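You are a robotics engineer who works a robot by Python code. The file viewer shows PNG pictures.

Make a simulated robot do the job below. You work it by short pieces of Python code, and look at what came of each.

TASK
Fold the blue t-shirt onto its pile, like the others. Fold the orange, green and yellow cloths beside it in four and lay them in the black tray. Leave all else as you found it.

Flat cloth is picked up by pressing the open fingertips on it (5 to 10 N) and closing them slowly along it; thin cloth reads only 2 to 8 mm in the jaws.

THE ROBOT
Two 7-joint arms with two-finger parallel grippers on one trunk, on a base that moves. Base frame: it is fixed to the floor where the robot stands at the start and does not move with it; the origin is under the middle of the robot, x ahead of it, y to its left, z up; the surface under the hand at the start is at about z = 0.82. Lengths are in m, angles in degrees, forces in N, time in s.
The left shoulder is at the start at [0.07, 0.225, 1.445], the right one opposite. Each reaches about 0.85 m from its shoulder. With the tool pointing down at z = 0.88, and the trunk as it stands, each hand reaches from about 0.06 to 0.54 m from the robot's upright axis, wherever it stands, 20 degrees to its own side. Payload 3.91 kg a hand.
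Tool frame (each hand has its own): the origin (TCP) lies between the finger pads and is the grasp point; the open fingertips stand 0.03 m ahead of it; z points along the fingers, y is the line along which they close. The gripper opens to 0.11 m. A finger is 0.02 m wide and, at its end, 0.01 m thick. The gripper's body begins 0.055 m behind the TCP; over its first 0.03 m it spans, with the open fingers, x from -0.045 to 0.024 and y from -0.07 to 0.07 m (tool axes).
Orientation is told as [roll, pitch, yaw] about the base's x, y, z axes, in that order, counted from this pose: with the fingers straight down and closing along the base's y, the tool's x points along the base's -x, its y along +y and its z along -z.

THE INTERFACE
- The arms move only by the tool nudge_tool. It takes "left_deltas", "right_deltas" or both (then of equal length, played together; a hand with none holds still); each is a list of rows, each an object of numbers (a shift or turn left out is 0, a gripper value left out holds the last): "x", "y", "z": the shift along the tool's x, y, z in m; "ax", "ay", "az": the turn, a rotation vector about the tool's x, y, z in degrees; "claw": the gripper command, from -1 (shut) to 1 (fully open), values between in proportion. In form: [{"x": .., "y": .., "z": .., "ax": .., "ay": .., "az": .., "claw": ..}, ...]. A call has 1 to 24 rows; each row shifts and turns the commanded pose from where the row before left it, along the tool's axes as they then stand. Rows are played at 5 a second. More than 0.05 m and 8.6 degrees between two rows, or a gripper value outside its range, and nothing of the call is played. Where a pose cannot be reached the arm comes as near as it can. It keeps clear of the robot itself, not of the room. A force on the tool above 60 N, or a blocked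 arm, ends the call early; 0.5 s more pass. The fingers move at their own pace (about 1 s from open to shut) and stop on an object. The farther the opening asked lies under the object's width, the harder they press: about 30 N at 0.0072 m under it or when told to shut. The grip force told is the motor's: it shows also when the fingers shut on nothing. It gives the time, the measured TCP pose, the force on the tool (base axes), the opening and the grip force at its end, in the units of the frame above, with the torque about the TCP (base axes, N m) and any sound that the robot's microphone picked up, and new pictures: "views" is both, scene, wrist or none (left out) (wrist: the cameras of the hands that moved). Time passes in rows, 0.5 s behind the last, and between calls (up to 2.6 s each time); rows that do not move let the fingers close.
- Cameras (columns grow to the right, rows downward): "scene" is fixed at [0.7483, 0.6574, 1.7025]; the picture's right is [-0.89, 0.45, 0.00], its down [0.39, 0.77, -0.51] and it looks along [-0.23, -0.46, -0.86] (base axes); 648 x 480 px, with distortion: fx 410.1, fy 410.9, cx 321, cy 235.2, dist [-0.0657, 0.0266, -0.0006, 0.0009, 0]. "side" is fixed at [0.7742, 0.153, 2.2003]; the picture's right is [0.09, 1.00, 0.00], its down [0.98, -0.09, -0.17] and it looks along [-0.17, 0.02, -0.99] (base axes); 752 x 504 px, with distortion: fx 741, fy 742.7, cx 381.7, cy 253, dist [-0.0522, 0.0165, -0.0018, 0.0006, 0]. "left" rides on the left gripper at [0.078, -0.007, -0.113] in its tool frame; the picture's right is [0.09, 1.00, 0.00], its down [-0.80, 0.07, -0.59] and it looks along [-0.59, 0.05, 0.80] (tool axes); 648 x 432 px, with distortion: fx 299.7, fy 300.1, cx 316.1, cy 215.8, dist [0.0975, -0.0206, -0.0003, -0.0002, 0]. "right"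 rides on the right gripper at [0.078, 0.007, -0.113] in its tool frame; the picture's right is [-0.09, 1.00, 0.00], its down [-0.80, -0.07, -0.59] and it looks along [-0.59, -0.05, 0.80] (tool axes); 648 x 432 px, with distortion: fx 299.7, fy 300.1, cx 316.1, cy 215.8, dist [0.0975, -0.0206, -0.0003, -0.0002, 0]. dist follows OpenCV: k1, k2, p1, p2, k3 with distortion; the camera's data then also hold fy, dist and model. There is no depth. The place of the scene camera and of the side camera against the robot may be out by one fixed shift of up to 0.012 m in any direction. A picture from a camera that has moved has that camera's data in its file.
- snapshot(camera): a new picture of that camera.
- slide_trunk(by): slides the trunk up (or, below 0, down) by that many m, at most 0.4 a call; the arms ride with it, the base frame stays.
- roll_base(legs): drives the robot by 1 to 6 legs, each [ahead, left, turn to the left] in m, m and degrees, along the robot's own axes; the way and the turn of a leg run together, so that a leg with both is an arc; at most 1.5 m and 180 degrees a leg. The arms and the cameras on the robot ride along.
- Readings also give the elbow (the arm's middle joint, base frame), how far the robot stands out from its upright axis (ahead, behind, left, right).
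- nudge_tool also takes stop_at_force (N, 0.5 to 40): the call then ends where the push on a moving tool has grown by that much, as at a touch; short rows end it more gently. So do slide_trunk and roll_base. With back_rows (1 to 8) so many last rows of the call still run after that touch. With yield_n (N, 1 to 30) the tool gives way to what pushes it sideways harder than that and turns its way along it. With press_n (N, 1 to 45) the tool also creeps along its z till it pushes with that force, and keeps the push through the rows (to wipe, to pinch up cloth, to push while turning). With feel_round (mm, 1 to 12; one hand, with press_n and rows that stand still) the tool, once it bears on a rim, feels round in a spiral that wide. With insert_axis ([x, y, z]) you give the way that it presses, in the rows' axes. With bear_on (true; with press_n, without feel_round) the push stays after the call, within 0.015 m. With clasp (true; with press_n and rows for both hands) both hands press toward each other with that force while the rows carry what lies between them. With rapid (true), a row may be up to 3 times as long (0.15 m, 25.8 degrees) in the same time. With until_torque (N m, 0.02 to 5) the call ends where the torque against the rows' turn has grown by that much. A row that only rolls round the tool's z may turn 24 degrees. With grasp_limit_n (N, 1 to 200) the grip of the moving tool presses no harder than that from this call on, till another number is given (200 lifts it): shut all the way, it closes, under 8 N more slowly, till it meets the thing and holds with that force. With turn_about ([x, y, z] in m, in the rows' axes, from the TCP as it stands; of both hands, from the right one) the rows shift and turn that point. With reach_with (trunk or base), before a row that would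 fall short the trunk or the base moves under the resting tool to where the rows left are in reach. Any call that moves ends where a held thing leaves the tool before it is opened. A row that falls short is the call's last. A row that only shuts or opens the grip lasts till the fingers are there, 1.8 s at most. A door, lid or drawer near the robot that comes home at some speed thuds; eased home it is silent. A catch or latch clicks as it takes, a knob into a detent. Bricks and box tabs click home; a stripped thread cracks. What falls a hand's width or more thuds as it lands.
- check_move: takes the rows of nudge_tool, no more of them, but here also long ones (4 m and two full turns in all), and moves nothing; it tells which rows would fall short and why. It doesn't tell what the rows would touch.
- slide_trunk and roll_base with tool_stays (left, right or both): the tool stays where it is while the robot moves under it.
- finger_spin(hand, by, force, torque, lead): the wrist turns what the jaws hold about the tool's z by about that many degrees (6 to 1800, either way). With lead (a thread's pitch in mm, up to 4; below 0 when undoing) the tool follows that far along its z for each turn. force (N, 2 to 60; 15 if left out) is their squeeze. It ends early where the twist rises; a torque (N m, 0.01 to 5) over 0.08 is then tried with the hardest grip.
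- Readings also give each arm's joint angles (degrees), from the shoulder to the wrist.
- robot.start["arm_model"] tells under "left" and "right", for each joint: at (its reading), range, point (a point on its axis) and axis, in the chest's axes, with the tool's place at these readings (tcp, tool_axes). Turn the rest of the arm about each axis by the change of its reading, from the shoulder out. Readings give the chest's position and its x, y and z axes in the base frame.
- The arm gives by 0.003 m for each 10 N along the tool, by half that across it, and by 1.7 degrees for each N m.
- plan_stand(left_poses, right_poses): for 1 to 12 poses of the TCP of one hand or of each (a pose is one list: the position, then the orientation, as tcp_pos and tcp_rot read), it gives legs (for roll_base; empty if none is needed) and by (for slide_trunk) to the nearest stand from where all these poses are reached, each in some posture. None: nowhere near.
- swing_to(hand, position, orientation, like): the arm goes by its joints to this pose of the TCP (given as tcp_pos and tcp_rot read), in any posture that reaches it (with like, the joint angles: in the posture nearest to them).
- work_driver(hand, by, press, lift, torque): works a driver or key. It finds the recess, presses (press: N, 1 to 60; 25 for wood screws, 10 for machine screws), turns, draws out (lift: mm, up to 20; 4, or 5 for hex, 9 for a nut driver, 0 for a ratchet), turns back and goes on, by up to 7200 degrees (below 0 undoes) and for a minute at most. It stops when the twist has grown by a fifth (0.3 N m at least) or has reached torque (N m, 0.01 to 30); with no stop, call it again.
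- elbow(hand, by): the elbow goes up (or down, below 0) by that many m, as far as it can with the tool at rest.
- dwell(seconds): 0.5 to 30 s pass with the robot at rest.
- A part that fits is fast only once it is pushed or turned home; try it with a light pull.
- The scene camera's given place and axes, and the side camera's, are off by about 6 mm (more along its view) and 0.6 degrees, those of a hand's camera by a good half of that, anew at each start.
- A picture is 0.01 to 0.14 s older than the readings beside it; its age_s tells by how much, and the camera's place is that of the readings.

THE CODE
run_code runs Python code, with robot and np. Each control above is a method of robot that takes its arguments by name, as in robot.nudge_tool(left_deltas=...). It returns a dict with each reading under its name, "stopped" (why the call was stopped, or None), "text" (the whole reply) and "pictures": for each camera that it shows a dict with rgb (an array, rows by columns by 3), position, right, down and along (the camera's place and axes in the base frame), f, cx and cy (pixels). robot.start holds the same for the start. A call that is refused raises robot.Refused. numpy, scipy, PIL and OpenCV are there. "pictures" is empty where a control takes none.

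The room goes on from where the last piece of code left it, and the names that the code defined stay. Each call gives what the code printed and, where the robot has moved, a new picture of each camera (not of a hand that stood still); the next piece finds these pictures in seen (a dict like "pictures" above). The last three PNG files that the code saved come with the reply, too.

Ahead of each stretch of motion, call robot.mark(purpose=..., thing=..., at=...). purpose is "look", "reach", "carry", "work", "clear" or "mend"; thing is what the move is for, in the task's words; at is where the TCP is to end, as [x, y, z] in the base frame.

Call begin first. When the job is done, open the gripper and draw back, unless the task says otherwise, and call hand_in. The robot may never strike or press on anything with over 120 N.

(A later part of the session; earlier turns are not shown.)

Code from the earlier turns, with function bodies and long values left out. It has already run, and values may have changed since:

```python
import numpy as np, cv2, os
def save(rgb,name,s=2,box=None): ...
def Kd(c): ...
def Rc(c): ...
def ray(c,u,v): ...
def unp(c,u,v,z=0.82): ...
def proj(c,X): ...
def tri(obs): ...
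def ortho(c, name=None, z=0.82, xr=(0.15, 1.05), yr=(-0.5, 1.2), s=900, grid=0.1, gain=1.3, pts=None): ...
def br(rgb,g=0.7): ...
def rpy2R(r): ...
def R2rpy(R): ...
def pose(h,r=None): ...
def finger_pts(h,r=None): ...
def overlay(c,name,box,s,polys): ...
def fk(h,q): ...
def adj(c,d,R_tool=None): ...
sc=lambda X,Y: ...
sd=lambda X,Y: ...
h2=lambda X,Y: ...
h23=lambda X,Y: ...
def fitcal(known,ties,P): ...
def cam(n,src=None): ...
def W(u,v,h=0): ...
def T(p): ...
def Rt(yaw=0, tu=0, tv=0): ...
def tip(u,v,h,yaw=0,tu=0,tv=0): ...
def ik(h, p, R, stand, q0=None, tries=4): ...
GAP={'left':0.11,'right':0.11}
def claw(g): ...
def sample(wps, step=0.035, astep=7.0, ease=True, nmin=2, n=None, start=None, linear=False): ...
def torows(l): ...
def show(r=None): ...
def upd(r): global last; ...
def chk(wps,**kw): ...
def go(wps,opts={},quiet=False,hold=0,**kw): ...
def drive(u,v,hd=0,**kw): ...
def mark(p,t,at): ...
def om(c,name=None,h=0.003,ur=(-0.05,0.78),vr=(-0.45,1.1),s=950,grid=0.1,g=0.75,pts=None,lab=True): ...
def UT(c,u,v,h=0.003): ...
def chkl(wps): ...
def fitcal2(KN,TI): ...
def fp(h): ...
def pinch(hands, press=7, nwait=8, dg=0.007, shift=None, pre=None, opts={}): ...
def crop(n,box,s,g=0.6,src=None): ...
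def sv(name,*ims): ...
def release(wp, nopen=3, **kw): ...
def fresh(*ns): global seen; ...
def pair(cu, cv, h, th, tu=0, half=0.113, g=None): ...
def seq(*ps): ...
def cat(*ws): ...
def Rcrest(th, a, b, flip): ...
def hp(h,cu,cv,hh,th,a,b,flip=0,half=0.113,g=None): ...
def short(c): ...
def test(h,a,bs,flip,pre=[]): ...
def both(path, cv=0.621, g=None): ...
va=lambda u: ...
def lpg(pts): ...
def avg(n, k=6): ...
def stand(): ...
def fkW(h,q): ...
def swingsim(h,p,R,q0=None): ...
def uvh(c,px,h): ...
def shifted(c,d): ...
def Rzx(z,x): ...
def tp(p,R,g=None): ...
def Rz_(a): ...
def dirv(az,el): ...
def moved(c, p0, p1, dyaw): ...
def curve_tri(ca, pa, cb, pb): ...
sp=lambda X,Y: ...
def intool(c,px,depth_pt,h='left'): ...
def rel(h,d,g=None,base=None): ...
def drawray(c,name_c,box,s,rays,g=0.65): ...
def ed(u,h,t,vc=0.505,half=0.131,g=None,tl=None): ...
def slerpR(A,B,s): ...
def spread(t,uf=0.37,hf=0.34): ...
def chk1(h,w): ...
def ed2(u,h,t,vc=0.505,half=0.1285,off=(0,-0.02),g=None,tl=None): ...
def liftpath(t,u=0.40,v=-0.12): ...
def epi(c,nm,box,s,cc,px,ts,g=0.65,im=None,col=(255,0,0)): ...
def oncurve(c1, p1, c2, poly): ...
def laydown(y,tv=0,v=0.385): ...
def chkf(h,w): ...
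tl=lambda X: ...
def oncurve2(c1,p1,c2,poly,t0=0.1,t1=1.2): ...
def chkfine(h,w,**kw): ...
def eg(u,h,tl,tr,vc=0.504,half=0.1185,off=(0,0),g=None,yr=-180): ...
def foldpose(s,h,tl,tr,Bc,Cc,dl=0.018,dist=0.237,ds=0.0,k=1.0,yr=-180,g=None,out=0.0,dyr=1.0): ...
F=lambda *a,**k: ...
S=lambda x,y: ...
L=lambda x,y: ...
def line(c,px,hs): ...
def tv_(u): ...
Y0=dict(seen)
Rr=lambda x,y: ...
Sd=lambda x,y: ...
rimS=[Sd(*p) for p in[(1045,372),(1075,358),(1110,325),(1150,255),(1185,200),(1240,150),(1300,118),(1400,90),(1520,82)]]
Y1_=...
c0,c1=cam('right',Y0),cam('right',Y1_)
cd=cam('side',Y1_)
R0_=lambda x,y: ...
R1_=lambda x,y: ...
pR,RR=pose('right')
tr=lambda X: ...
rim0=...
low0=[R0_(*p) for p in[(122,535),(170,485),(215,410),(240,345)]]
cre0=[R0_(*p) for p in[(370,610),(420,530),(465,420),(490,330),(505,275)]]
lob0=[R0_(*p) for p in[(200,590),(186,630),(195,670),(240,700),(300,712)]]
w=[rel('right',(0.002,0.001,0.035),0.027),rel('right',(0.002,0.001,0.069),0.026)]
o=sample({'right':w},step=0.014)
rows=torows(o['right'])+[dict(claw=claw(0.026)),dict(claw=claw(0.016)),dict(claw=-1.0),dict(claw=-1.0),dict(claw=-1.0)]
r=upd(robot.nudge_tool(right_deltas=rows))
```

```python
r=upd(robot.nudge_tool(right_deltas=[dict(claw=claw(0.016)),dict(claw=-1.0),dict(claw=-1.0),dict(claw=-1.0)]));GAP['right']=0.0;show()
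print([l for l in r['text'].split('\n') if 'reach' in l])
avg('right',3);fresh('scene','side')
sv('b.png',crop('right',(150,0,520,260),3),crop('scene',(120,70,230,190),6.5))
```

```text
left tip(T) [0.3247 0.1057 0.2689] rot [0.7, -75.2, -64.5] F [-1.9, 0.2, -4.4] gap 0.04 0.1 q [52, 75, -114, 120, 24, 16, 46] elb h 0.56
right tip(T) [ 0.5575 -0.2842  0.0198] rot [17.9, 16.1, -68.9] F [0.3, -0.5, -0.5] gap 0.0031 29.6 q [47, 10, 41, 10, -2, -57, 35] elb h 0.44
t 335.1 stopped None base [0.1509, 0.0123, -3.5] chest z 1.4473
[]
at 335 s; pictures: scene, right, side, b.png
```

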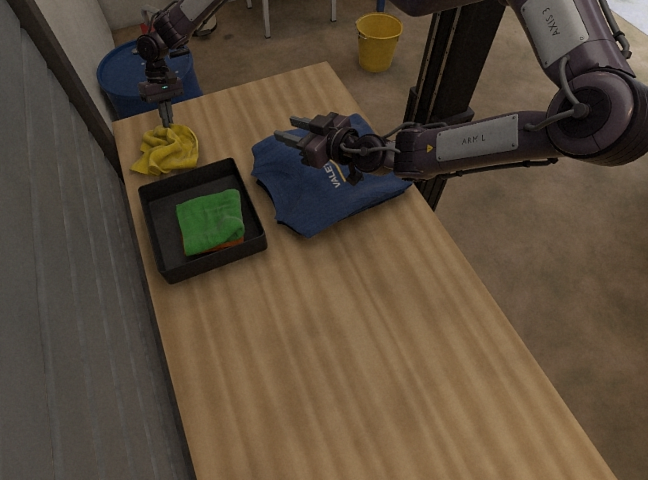

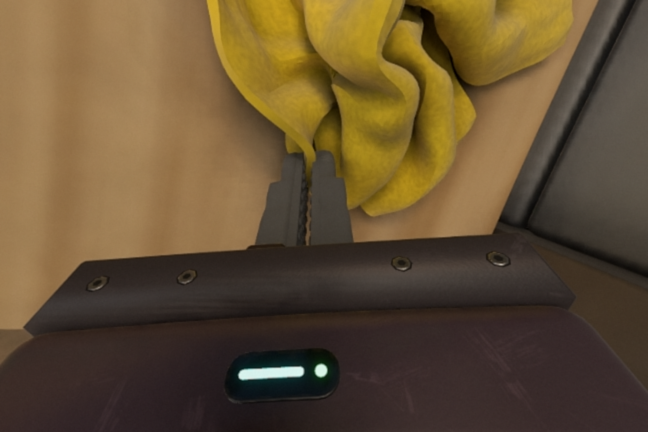

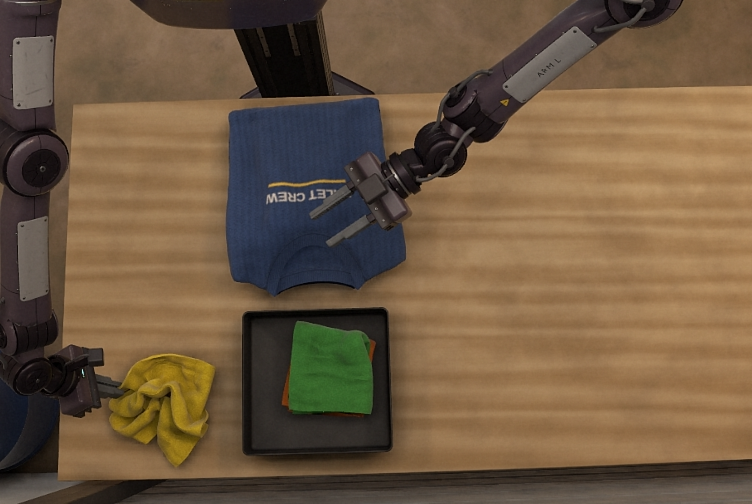

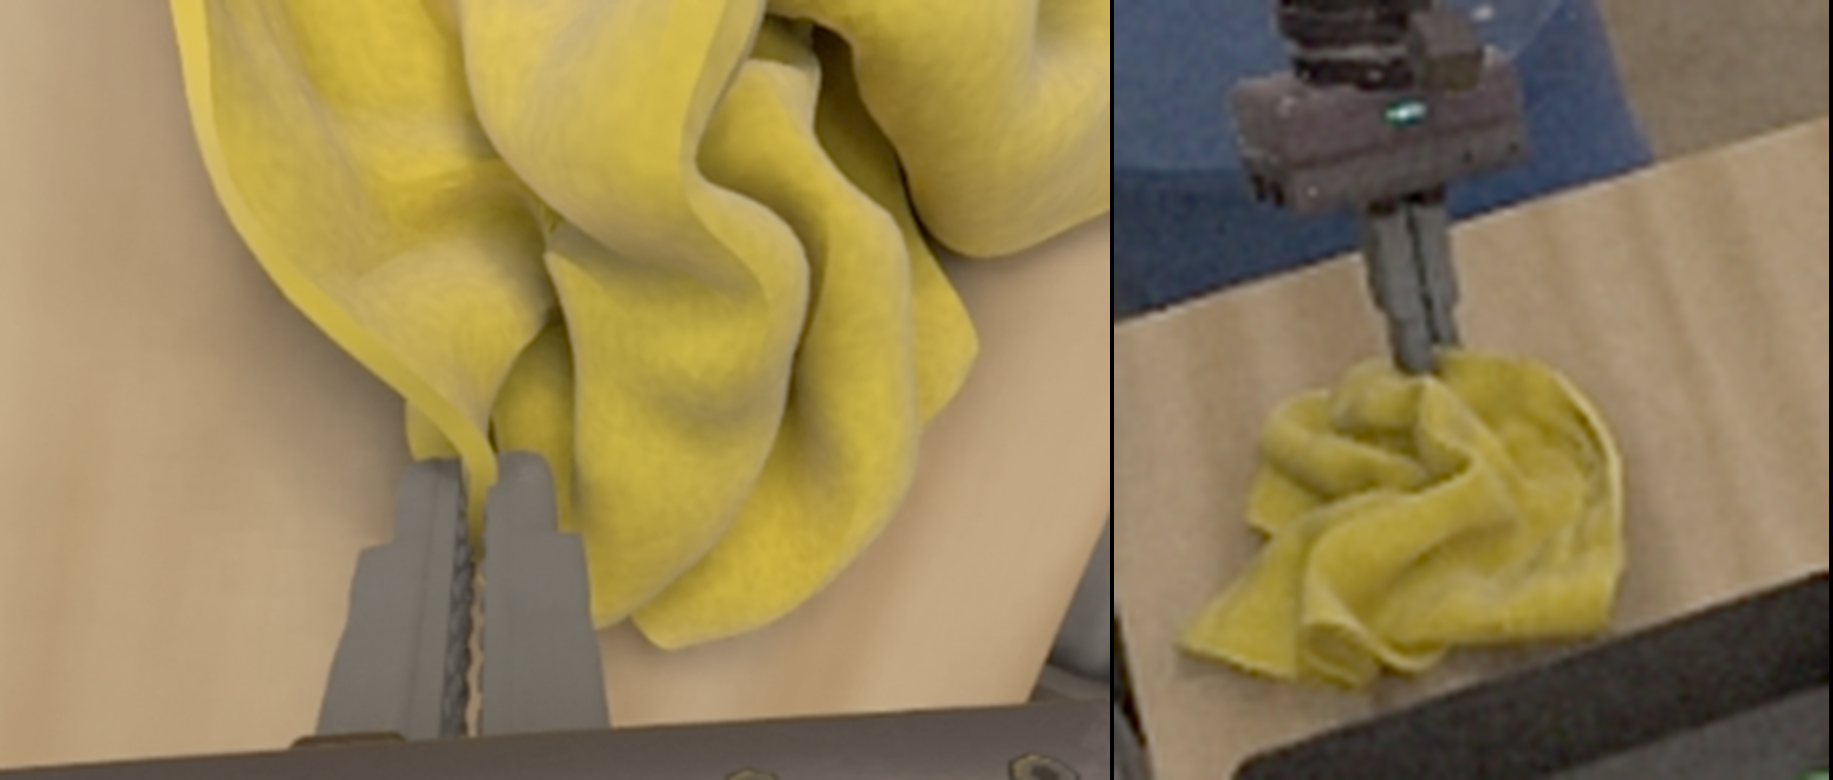

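```python
def ylift(y,t,u=0.43,v=-0.13):
    return [tip(0.557,-0.278,0.07,-66,14,17),tip(0.535,-0.25,0.23,(-66+y)/2,t*0.6,8),tip(0.485,-0.205,0.41,y,t*0.9,0),tip(u,v,0.52,y,t)]
def lay_rel(y,du=0.145,dv=-0.5):
    return [tip(0.385+du,0.385+dv,0.315,y,45),tip(0.172+du,0.385+dv,0.128,y,14),tip(0.30+du,0.385+dv,0.016,y,-8)]
for y in(-68,-30,10):
  for t in(30,45,60):
    for u in(0.43,0.47):
      w=ylift(y,t,u)
      print(y,t,u,chkfine('right',w,step=0.032)[1][:110],'|',chkf('right',w+lay_rel(-90))[:60])
```

```text
-68 30 0.43 right hand would fall short: row 15, 16, 17, 18, 19 (row 15: joint 6 at its end (1 is at the shoulder); short  | right hand would fall short: row 4, 5 (row 4: joint 6 at its
-68 30 0.47 right hand would fall short: row 15, 16, 17, 18, 19 (row 15: joint 6 at its end (1 is at the shoulder); short  | right hand would fall short: row 4, 5 (row 4: joint 6 at its
-68 45 0.43 right hand would fall short: row 8, 11, 12, 13, 14, 15, 16, 17, 18, 19 (row 8: the arm would meet the robot's  | right hand would fall short: row 3, 4, 5 (row 3: the arm wou
-68 45 0.47 right hand would fall short: row 9, 12, 13, 14, 15, 16, 17, 18, 19 (row 9: the arm would meet the robot's body | right hand would fall short: row 3, 4, 5 (row 3: the arm wou
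-68 60 0.43 right hand would fall short: row 18, 19 (row 18: the arm would meet the robot's body; short by 0.012 m and 0.0 | right hand would fall short: row 4 (row 4: the arm would mee
-68 60 0.47 OK | OK
-30 30 0.43 right hand would fall short: row 15, 16, 17, 18, 19 (row 15: joint 6 at its end (1 is at the shoulder); short  | right hand would fall short: row 4, 5 (row 4: joint 6 at its
-30 30 0.47 right hand would fall short: row 15, 16, 17, 18, 19 (row 15: joint 6 at its end (1 is at the shoulder); short  | right hand would fall short: row 4, 5 (row 4: joint 6 at its
-30 45 0.43 right hand would fall short: row 9, 15, 16, 17, 18, 19 (row 9: the arm would meet the robot's body; short by 0 | right hand would fall short: row 3, 4, 5, 6, 7 (row 3: the a
-30 45 0.47 right hand would fall short: row 10, 11, 12, 13, 14, 15, 16, 17, 18, 19 (row 10: the arm would meet the robot' | right hand would fall short: row 3, 4, 5, 6, 7 (row 3: the a
-30 60 0.43 right hand would fall short: row 18, 19 (row 18: the arm would meet the robot's body; short by 0.012 m and 0.0 | right hand would fall short: row 4 (row 4: the arm would mee
-30 60 0.47 OK | OK
10 30 0.43 right hand would fall short: row 11, 12, 13, 14, 15, 16, 17, 18, 19, 20 (row 11: the arm would meet the robot' | right hand would fall short: row 3, 4, 5, 6 (row 3: the arm 
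10 30 0.47 right hand would fall short: row 11, 12, 13, 14, 15, 16, 17, 18, 19, 20 (row 11: the arm would meet the robot' | right hand would fall short: row 3, 4, 5, 6 (row 3: the arm 
10 45 0.43 right hand would fall short: row 11, 12, 13, 14, 15, 16, 17, 18, 19, 20 (row 11: the arm would meet the robot' | right hand would fall short: row 3, 4, 5 (row 3: the arm wou
10 45 0.47 right hand would fall short: row 11, 12, 13, 14, 15, 16, 17, 18, 19, 20 (row 11: the arm would meet the robot' | right hand would fall short: row 3, 4, 5 (row 3: the arm wou
10 60 0.43 right hand would fall short: row 20, 21 (row 20: the arm would meet the robot's body; short by 0.01 m and 0.0  | right hand would fall short: row 4 (row 4: the arm would mee
10 60 0.47 OK | OK
at 335 s; pictures: scene, side
```

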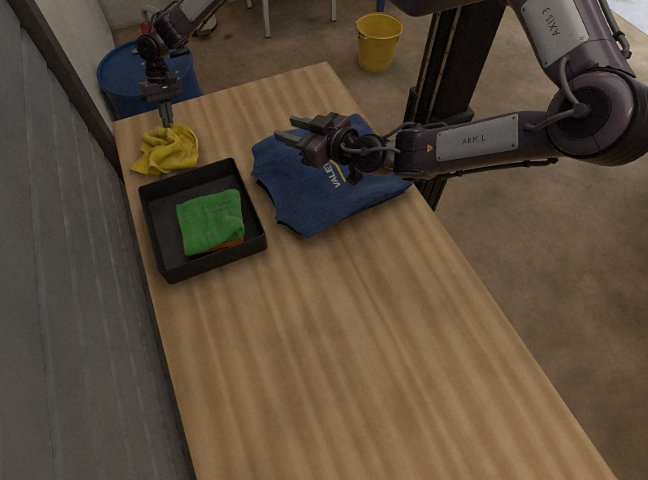

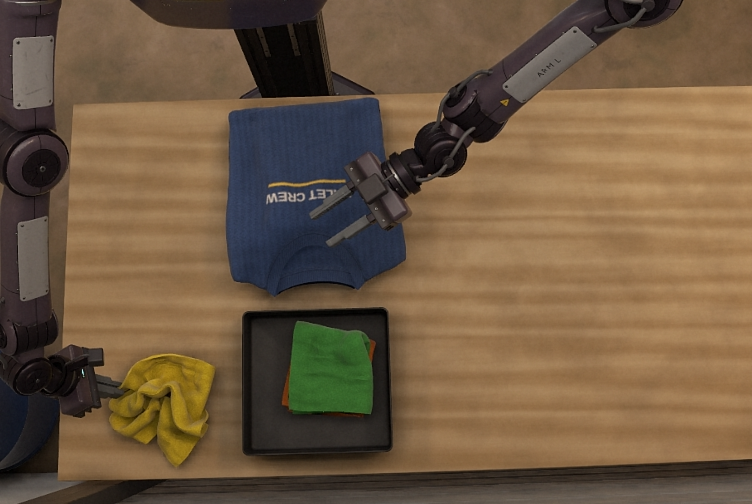

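```python
w=[tip(0.557,-0.278,0.07,-66,16,17),tip(0.545,-0.25,0.23,-55,38,8),tip(0.515,-0.205,0.41,-42,56,0),tip(0.49,-0.14,0.52,-35,62)]
c=chkfine('right',w,step=0.03);print(c,chkf('right',w+lay_rel(-90)),chkf('right',w+lay_rel(0)))
if c[1]=='OK':
    mark('carry','yellow cloth',w[-1][0])
    r=go({'right':w},step=0.03)
```

```text
(19, 'OK') OK OK
rows 19
left tip(T) [0.3254 0.1066 0.2688] rot [0.6, -75.2, -64.5] F [-1.5, 0.2, -3.0] gap 0.04 0.2 q [52, 75, -114, 120, 24, 16, 46] elb h 0.56
right tip(T) [ 0.4888 -0.1421  0.5217] rot [47.4, -46.1, -60.1] F [0.7, 0.3, -1.1] gap 0.0028 29.8 q [15, 16, -13, 137, -19, -88, 74] elb h 0.35
t 340.3 stopped None base [0.1508, 0.0123, -3.5] chest z 1.4473
["right joints allow a turn about the tool's z of: [140.0, -180.0]"]
at 341 s; pictures: scene, right, side
```

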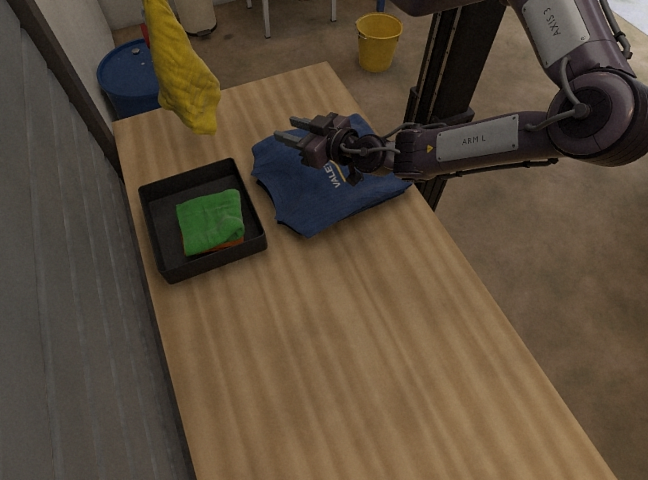

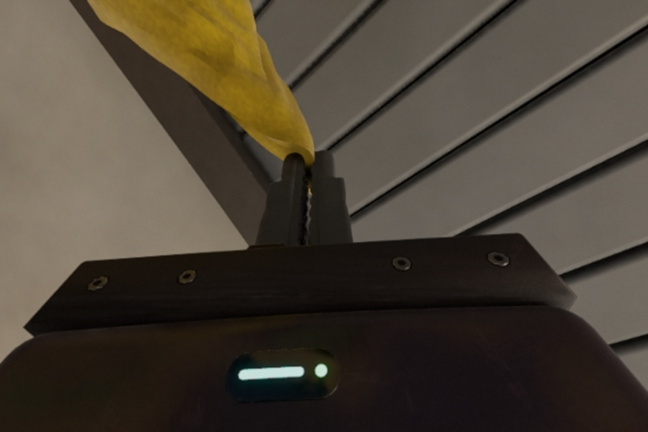

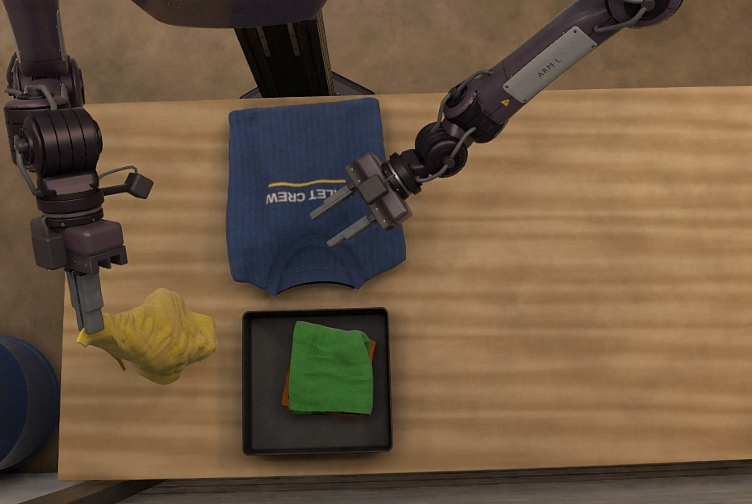

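```python
for n in('scene','side','left','right'): avg(n,5)
H0=dict(seen);H0tip=T(pose('right')[0]+pose('right')[1][:,2]*0.03)
sv('a.png',crop('scene',(100,0,290,170),5),crop('side',(0,220,260,440),4))
sv('b.png',crop('left',(200,0,480,260),3.4),crop('right',(150,0,500,260),2.6))
```

```text
at 344 s; pictures: a.png, b.png
```

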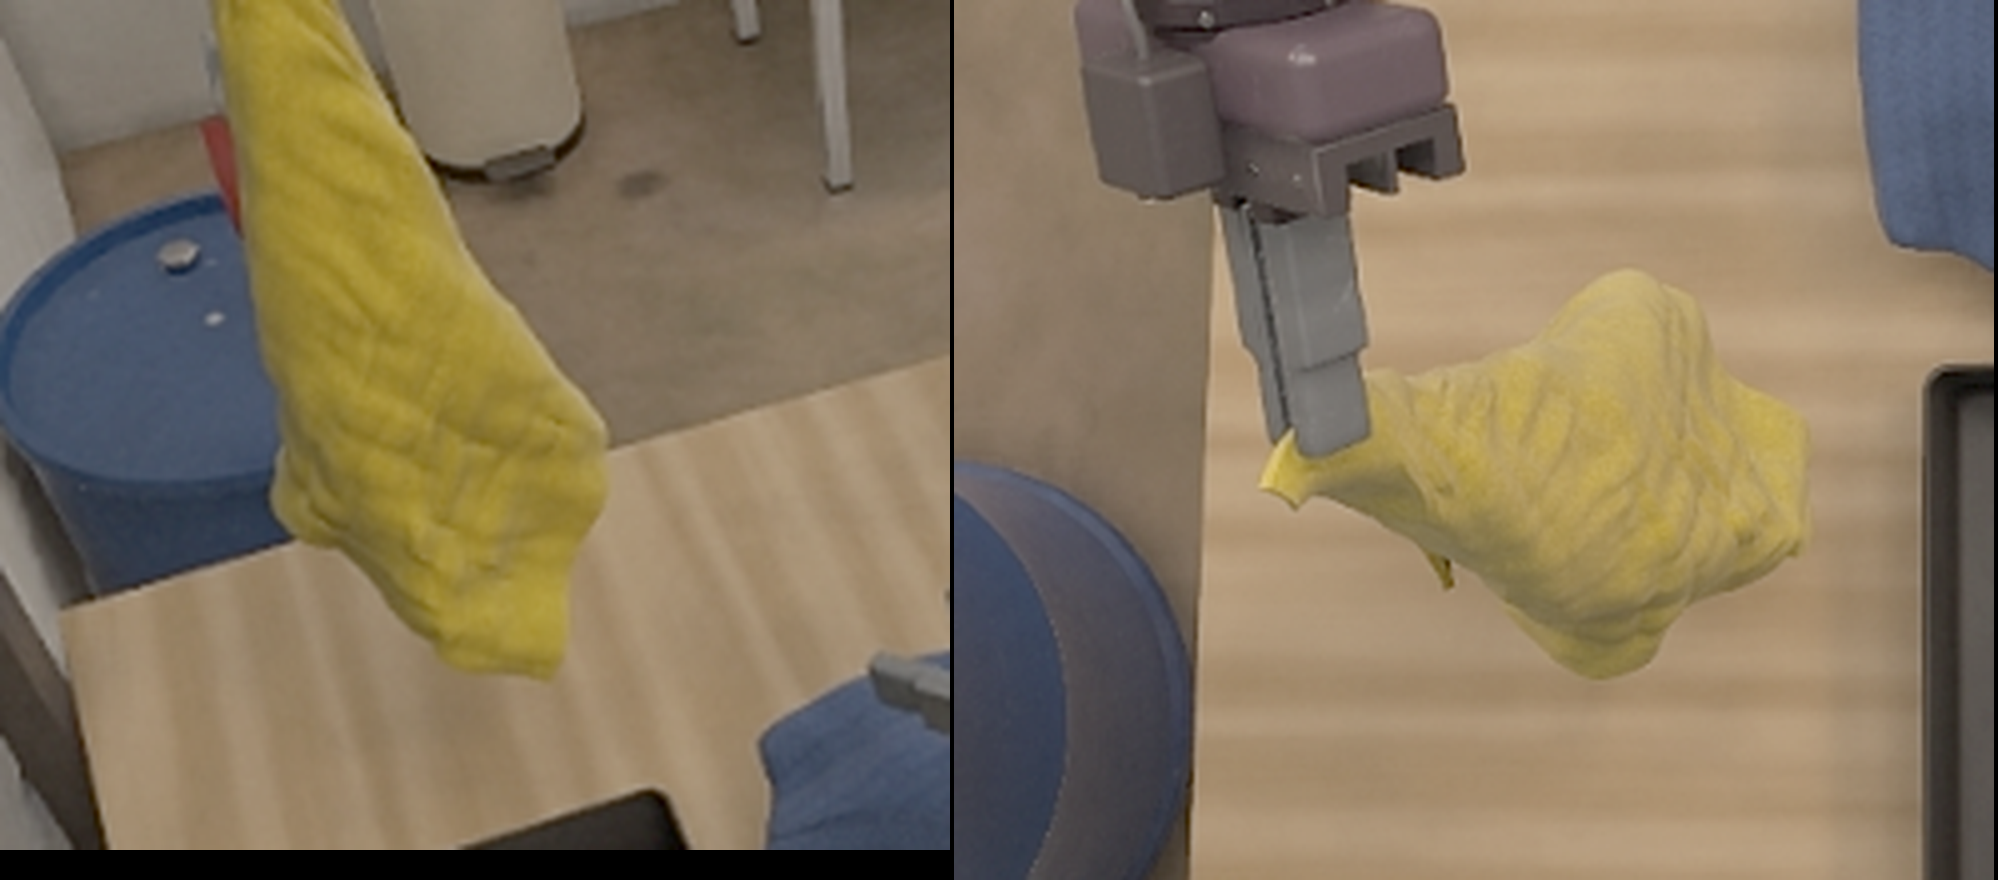

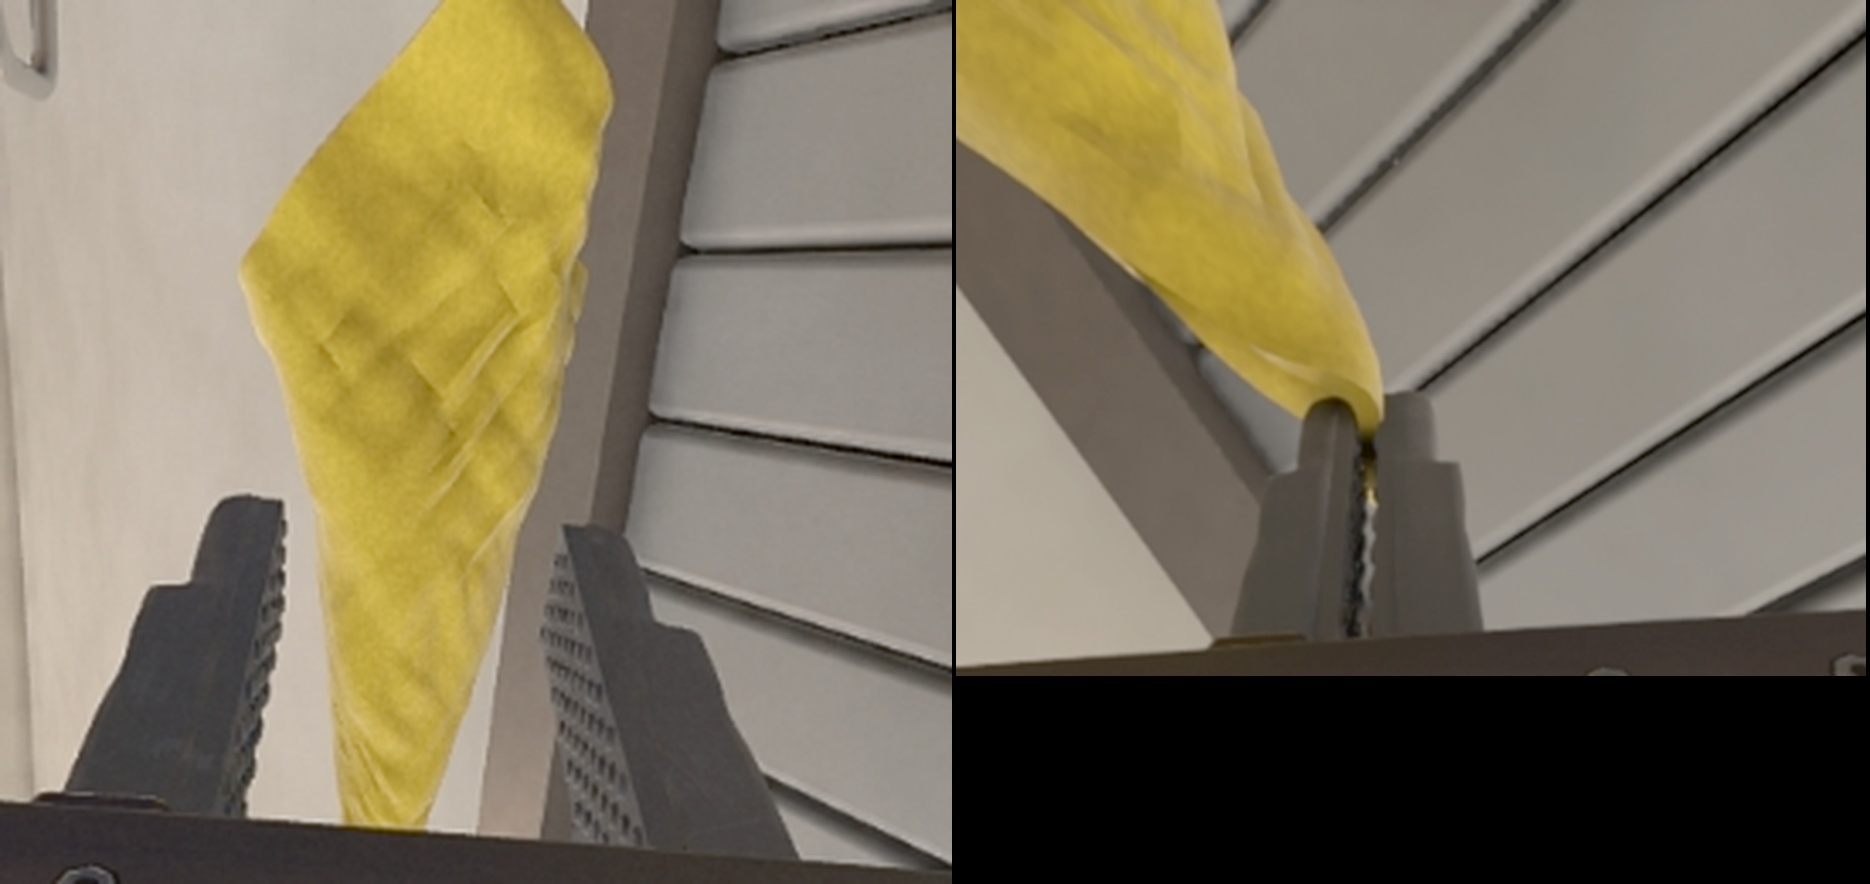

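```python
cs,cd=cam('scene',H0),cam('side',H0)
X,e_=tri([(cs,100+555/5,678/5),(cd,(1800-954)/4,220+552/4)]);print('C',T(X).round(3),e_)
mark('carry','yellow cloth',pose('right')[0]+W(-0.2,0.53)-W(-0.054,0.009))
r=drive(-0.2,0.53)
```

```text
C [ 0.483 -0.092  0.115] [0.02463625851145191, 0.024636258511452118]
base T [-0.206  0.531  0.   ]
left tip(T) [0.1755 0.6257 0.2687] rot [0.6, -75.2, -64.1] F [-1.8, 0.7, -2.9] gap 0.04 0.1 q [52, 75, -114, 120, 24, 16, 46] elb h 0.56
right tip(T) [0.3396 0.3774 0.522 ] rot [47.4, -46.1, -59.8] F [1.0, -0.4, -0.6] gap 0.0028 29.7 q [15, 15, -13, 137, -19, -88, 74] elb h 0.35
t 348.3 stopped None base [0.0324, 0.5426, -2.9] chest z 1.4473
at 349 s; pictures: scene, right, left, side
```

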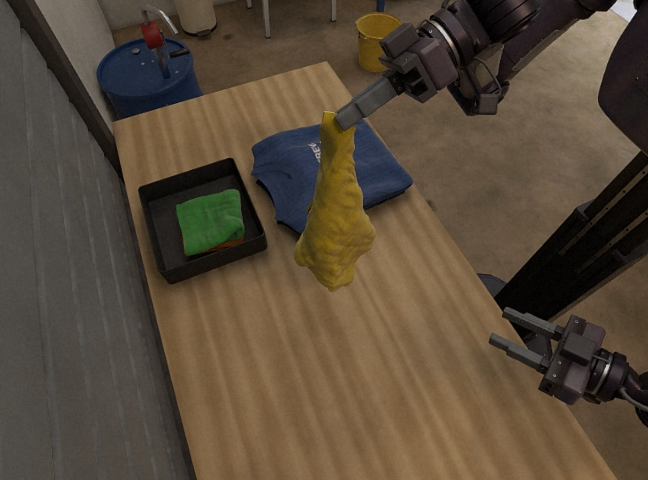

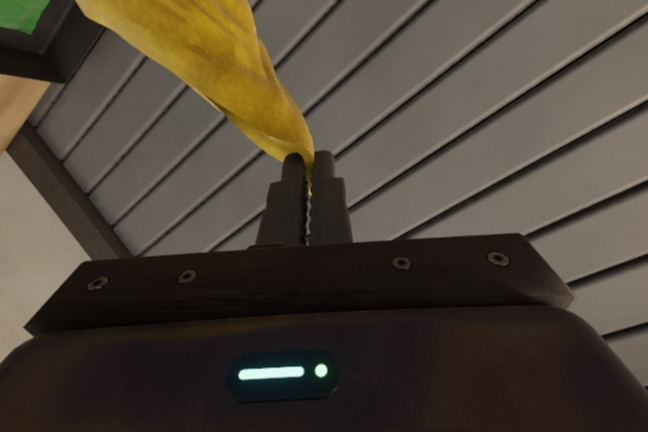

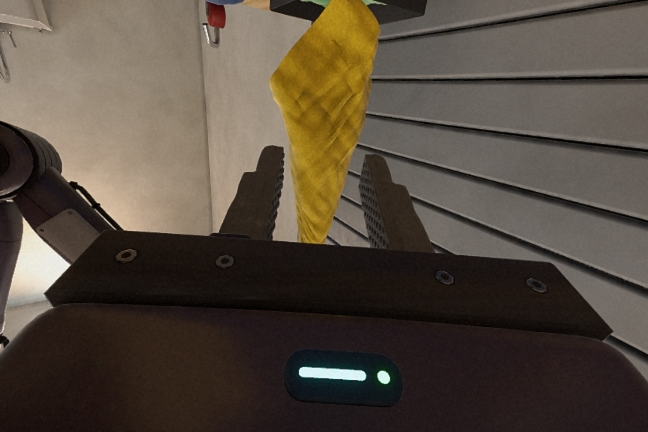

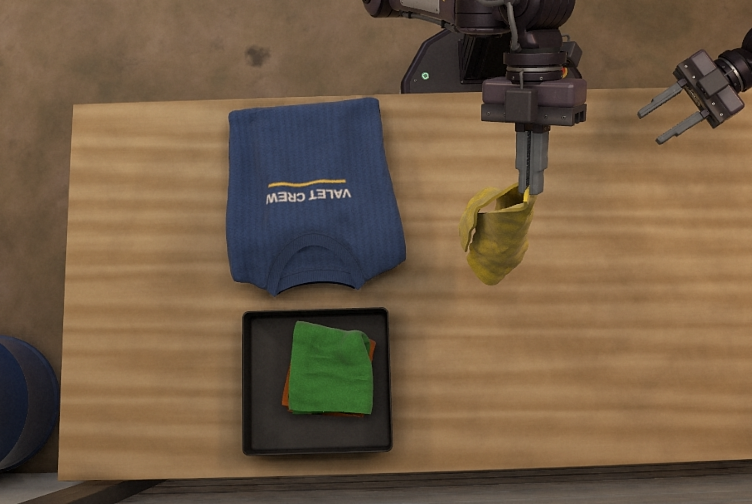

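```python
for n in('scene','side','left','right'): avg(n,5)
H1=dict(seen);H1tip=T(pose('right')[0]+pose('right')[1][:,2]*0.03)
sv('a.png',crop('scene',(250,60,450,290),4),crop('side',(430,130,610,310),5.5))
sv('b.png',crop('left',(200,0,480,260),3.4),crop('right',(0,0,400,260),2.4))
```

```text
at 354 s; pictures: a.png, b.png
```

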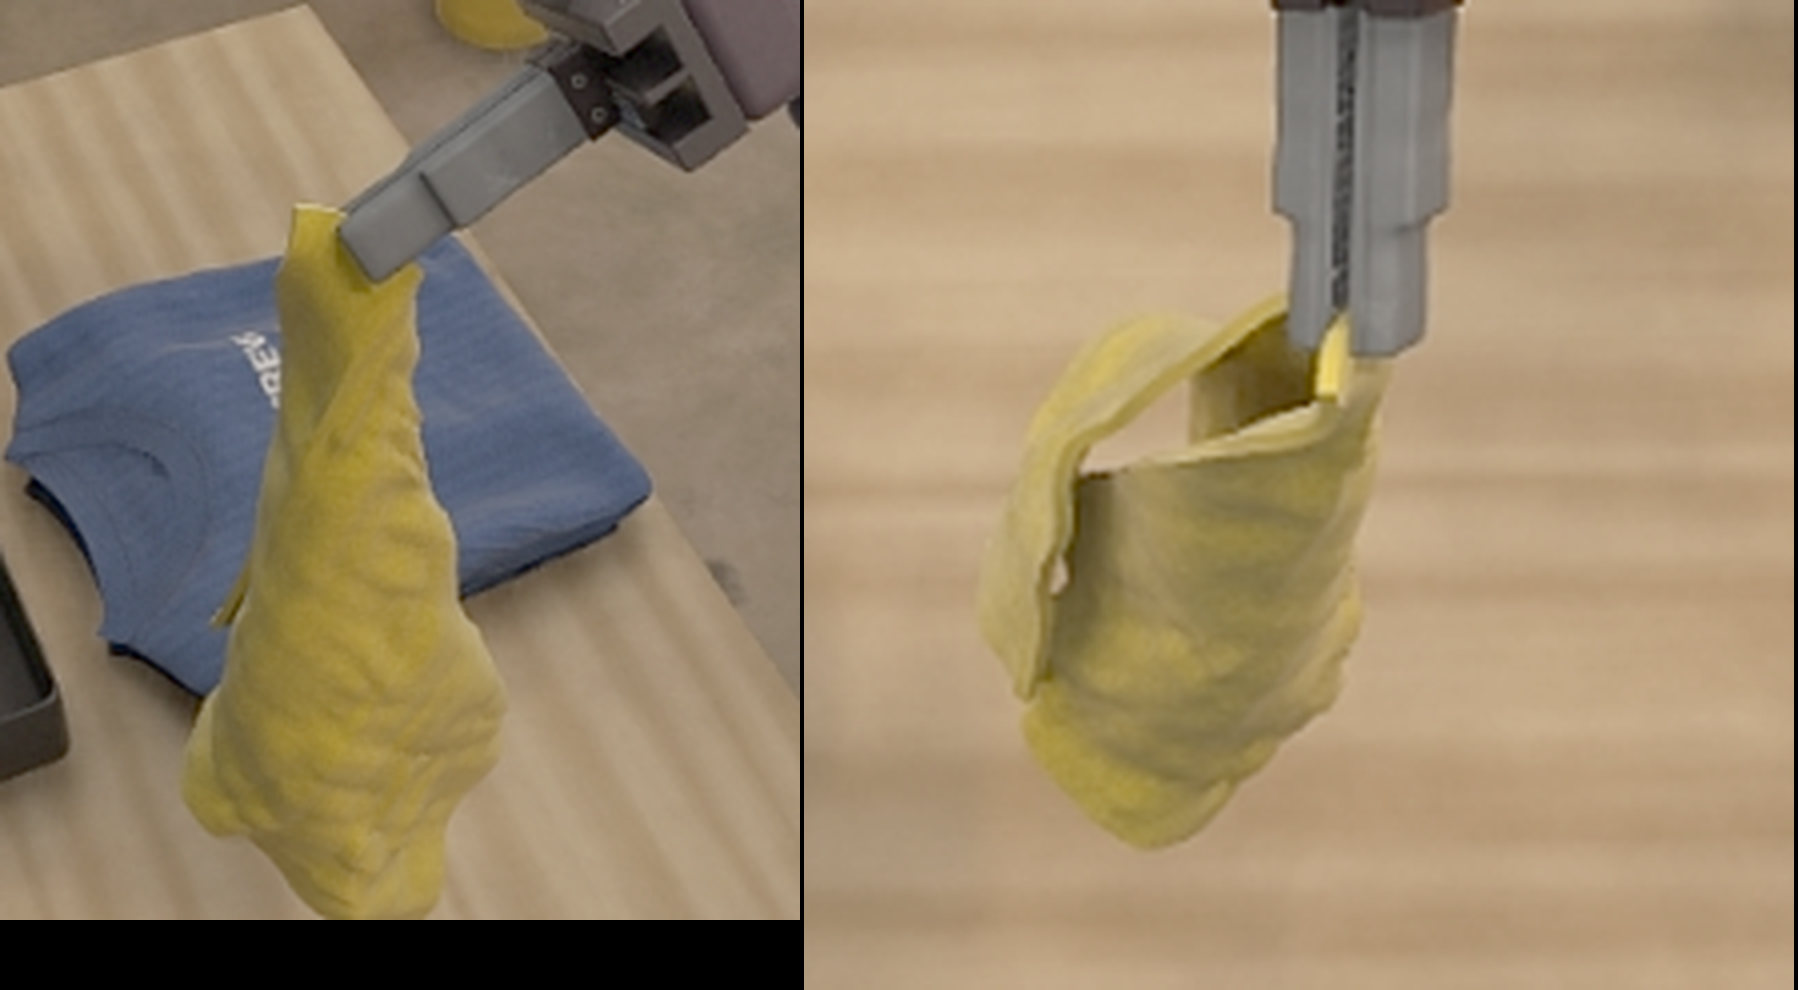

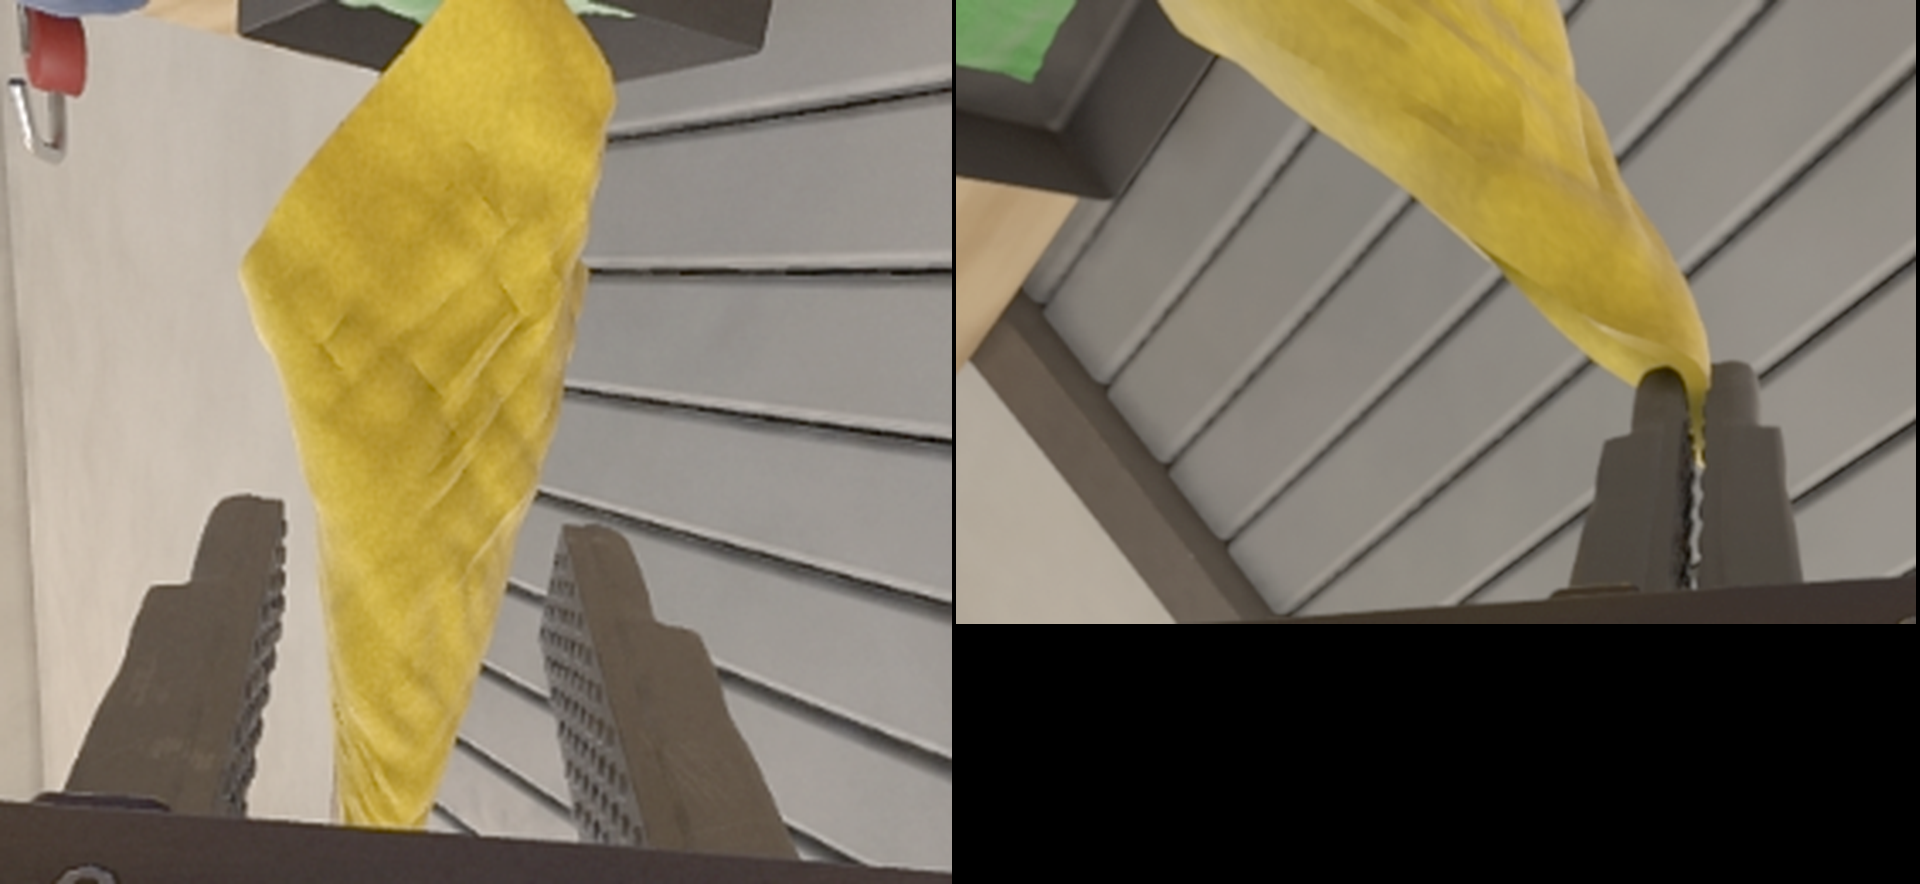

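```python
cs,cd=cam('scene',H1),cam('side',H1)
cd0=moved(cam('side',H0),H0tip,H1tip,0.6)
S=lambda x,y:(250+x/4-0.5,60+y/4-0.5);Sd=lambda x,y:(430+(x-804)/5.5-0.5,130+y/5.5-0.5);Sd0=lambda x,y:((x-954)/4-0.5,220+y/4-0.5)
XB,e_=tri([(cs,*S(215,625)),(cd,*Sd(1025,697)),(cd0,*Sd0(1450,587))]);print('B',T(XB).round(4),(T(XB)-H1tip).round(3),np.round(e_,4))
print([ (UT(cd,*Sd(*p),h)-H1tip).round(3).tolist() for p,h in[((1045,620),0.29),((1062,520),0.33),((1075,450),0.38),((983,600),0.245),((985,560),0.24),((1085,480),0.26),((1030,730),0.21),((1150,848),0.2)]])
Rn=pose('right')[1]
def lay2(y,v=0.385,tv=0):
    return [tip(0.385,v,0.315,y,45,tv),tip(0.25,v,0.17,y,24,tv),tip(0.122,v,0.125,y,8,tv),tip(0.245,v,0.082,y,-4,tv),tip(0.305,v,0.016,y,-10,tv)]
for dy in(70,85,100):
    P1=[tp((0.335,0.40,0.515),Rz_(dy/2)@Rn),tp((0.33,0.43,0.51),Rz_(dy)@Rn)]
    print(dy,chkfine('right',P1))
    for yf in(200,235,270):
        w=P1+[tip(0.36,0.41,0.40,100,40,15),tip(0.385,0.39,0.32,160,45),tip(0.385,0.385,0.315,(160+yf)/2,45)]+lay2(yf)
        print('   ',yf,chkf('right',w)[:170])
```

```text
B [0.3736 0.3315 0.279 ] [ 0.034 -0.046 -0.243] [0.0016 0.001  0.002 ]
[[0.015, -0.042, -0.232], [-0.003, -0.041, -0.192], [-0.011, -0.044, -0.142], [0.001, -0.053, -0.277], [-0.012, -0.051, -0.282], [-0.03, -0.024, -0.262], [0.033, -0.037, -0.312], [0.067, -0.002, -0.322]]
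70 (12, "right hand would fall short: row 4, 5, 6, 7, 8, 9, 10, 11 (row 4: the arm would meet the robot's body; short by 0.001 m and 3.0 degrees; another posture of the arm reaches the last pose; with reach_wi")
    200 right hand would fall short: row 1, 2, 3, 4, 5, 6, 7, 8, 10 (row 1: the arm would meet the robot's body; short by 0.003 m and 12.0 degrees; another posture of the arm rea
    235 right hand would fall short: row 1, 2, 3, 4, 5, 6, 7, 8, 10 (row 1: the arm would meet the robot's body; short by 0.003 m and 12.0 degrees; another posture of the arm rea
    270 right hand would fall short: row 1, 2, 3, 4, 5, 6, 7, 10 (row 1: the arm would meet the robot's body; short by 0.003 m and 12.0 degrees; another posture of the arm reache
85 (14, "right hand would fall short: row 5, 6, 7, 8, 9, 10, 11, 12, 13 (row 5: the arm would meet the robot's body; short by 0.001 m and 7.0 degrees; another posture of the arm reaches the last pose; with rea")
    200 right hand would fall short: row 1, 2, 3, 4, 5, 6, 7, 8, 10 (row 1: the arm would meet the robot's body; short by 0.004 m and 19.0 degrees; another posture of the arm rea
    235 right hand would fall short: row 1, 2, 3, 4, 5, 6, 7, 8, 10 (row 1: the arm would meet the robot's body; short by 0.004 m and 19.0 degrees; another posture of the arm rea
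    270 right hand would fall short: row 1, 2, 3, 4, 5, 6, 7, 10 (row 1: the arm would meet the robot's body; short by 0.004 m and 19.0 degrees; another posture of the arm reache
100 (16, "right hand would fall short: row 5, 6, 7, 8, 9, 10, 11, 12, 13, 14, 15 (row 5: the arm would meet the robot's body; short by 0.001 m and 7.0 degrees; another posture of the arm reaches the last pose; ")
    200 right hand would fall short: row 1, 2, 3, 4, 5, 6, 7, 8, 10 (row 1: the arm would meet the robot's body; short by 0.005 m and 28.0 degrees; another posture of the arm rea
    235 right hand would fall short: row 1, 2, 3, 4, 5, 6, 7, 8, 10 (row 1: the arm would meet the robot's body; short by 0.005 m and 28.0 degrees; another posture of the arm rea
    270 right hand would fall short: row 1, 2, 3, 4, 5, 6, 7, 10 (row 1: the arm would meet the robot's body; short by 0.005 m and 28.0 degrees; another posture of the arm reache
at 354 s; pictures: scene, side
```

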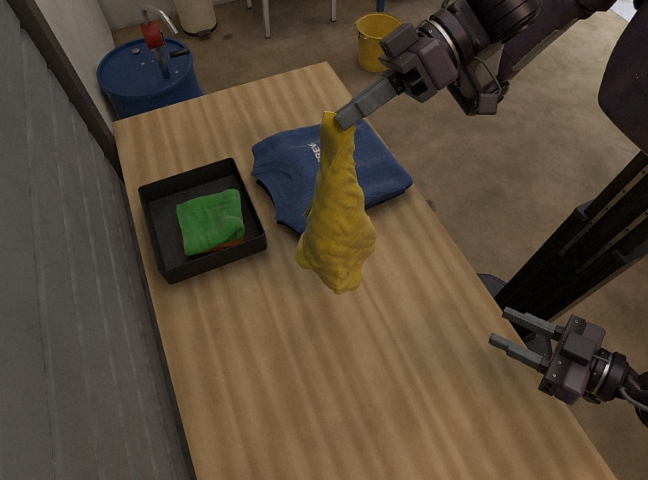

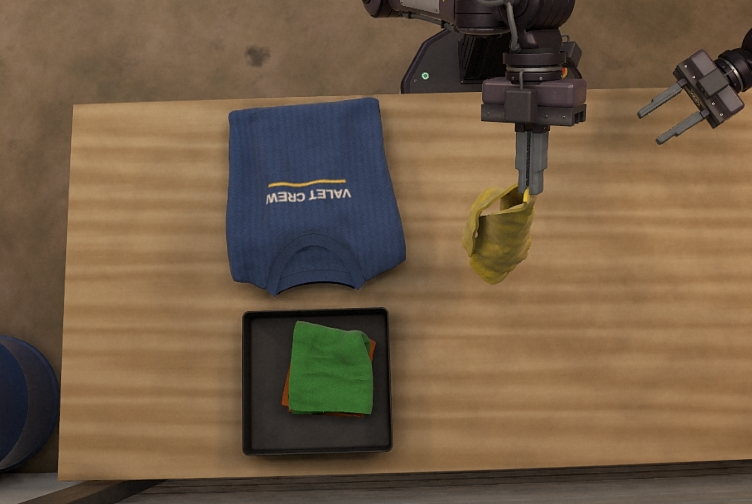

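```python
import itertools,time
def chks(h,w):
    p,R=pose(h);t=robot.check_move(**{h+'_deltas':torows([(p,R,GAP[h])]+[(x[0],x[1],GAP[h]) for x in w])})['text']
    if 'every row' in t: return 'OK'
    t=t.replace('right hand would fall short: ','').replace('left hand would fall short: ','').replace(' (1 is at the shoulder)','');return t.split('; another')[0].split('; with reach')[0][:120]
t0=time.time();res=[]
for az,t,(u,v) in itertools.product((0,35,70),(20,35,50),((0.30,0.42),(0.40,0.42))):
    R1=Rz_(az)@Rt(85-az,t)
    P1=[tp((0.34+(u-0.34)*f,0.377+(v-0.377)*f,0.522-0.015*f),slerpR(Rn,R1,f)) for f in(0.25,0.5,0.75,1)]
    print(az,t,u,chks('right',P1))
print(time.time()-t0)
```

```text
0 20 0.3 row 2, 3, 4 (row 2: the arm would meet the robot's body; short by 0.011 m and 33.0 degrees
0 20 0.4 row 2, 3, 4 (row 2: the arm would meet the robot's body; short by 0.022 m and 32.0 degrees
0 35 0.3 row 2, 3, 4 (row 2: the arm would meet the robot's body; short by 0.012 m and 29.0 degrees
0 35 0.4 row 2, 3, 4 (row 2: the arm would meet the robot's body; short by 0.014 m and 20.0 degrees
0 50 0.3 row 2, 3, 4 (row 2: the arm would meet the robot's body; short by 0.003 m and 7.0 degrees
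0 50 0.4 OK
35 20 0.3 row 2, 3, 4 (row 2: the arm would meet the robot's body; short by 0.01 m and 32.0 degrees
35 20 0.4 row 2, 3, 4 (row 2: the arm would meet the robot's body; short by 0.02 m and 28.0 degrees
35 35 0.3 row 4 (row 4: the arm would meet the robot's body; short by 0.012 m and 26.0 degrees
35 35 0.4 OK
35 50 0.3 OK
35 50 0.4 row 2 (row 2: the arm would meet the robot's body; short by 0.009 m and 13.0 degrees
70 20 0.3 row 2, 3, 4 (row 2: the arm would meet the robot's body; short by 0.008 m and 32.0 degrees
70 20 0.4 row 1, 2, 3, 4 (row 1: the arm would meet the robot's body; short by 0.002 m and 3.0 degrees
70 35 0.3 row 3, 4 (row 3: the arm would meet the robot's body; short by 0.007 m and 24.0 degrees
70 35 0.4 row 3, 4 (row 3: the arm would meet the robot's body; short by 0.013 m and 16.0 degrees
70 50 0.3 row 3, 4 (row 3: the arm would meet the robot's body; short by 0.005 m and 20.0 degrees
70 50 0.4 row 1, 2, 3, 4 (row 1: the arm would meet the robot's body; short by 0.002 m and 3.0 degrees
2.7315080165863037
at 354 s; pictures: scene, side
```

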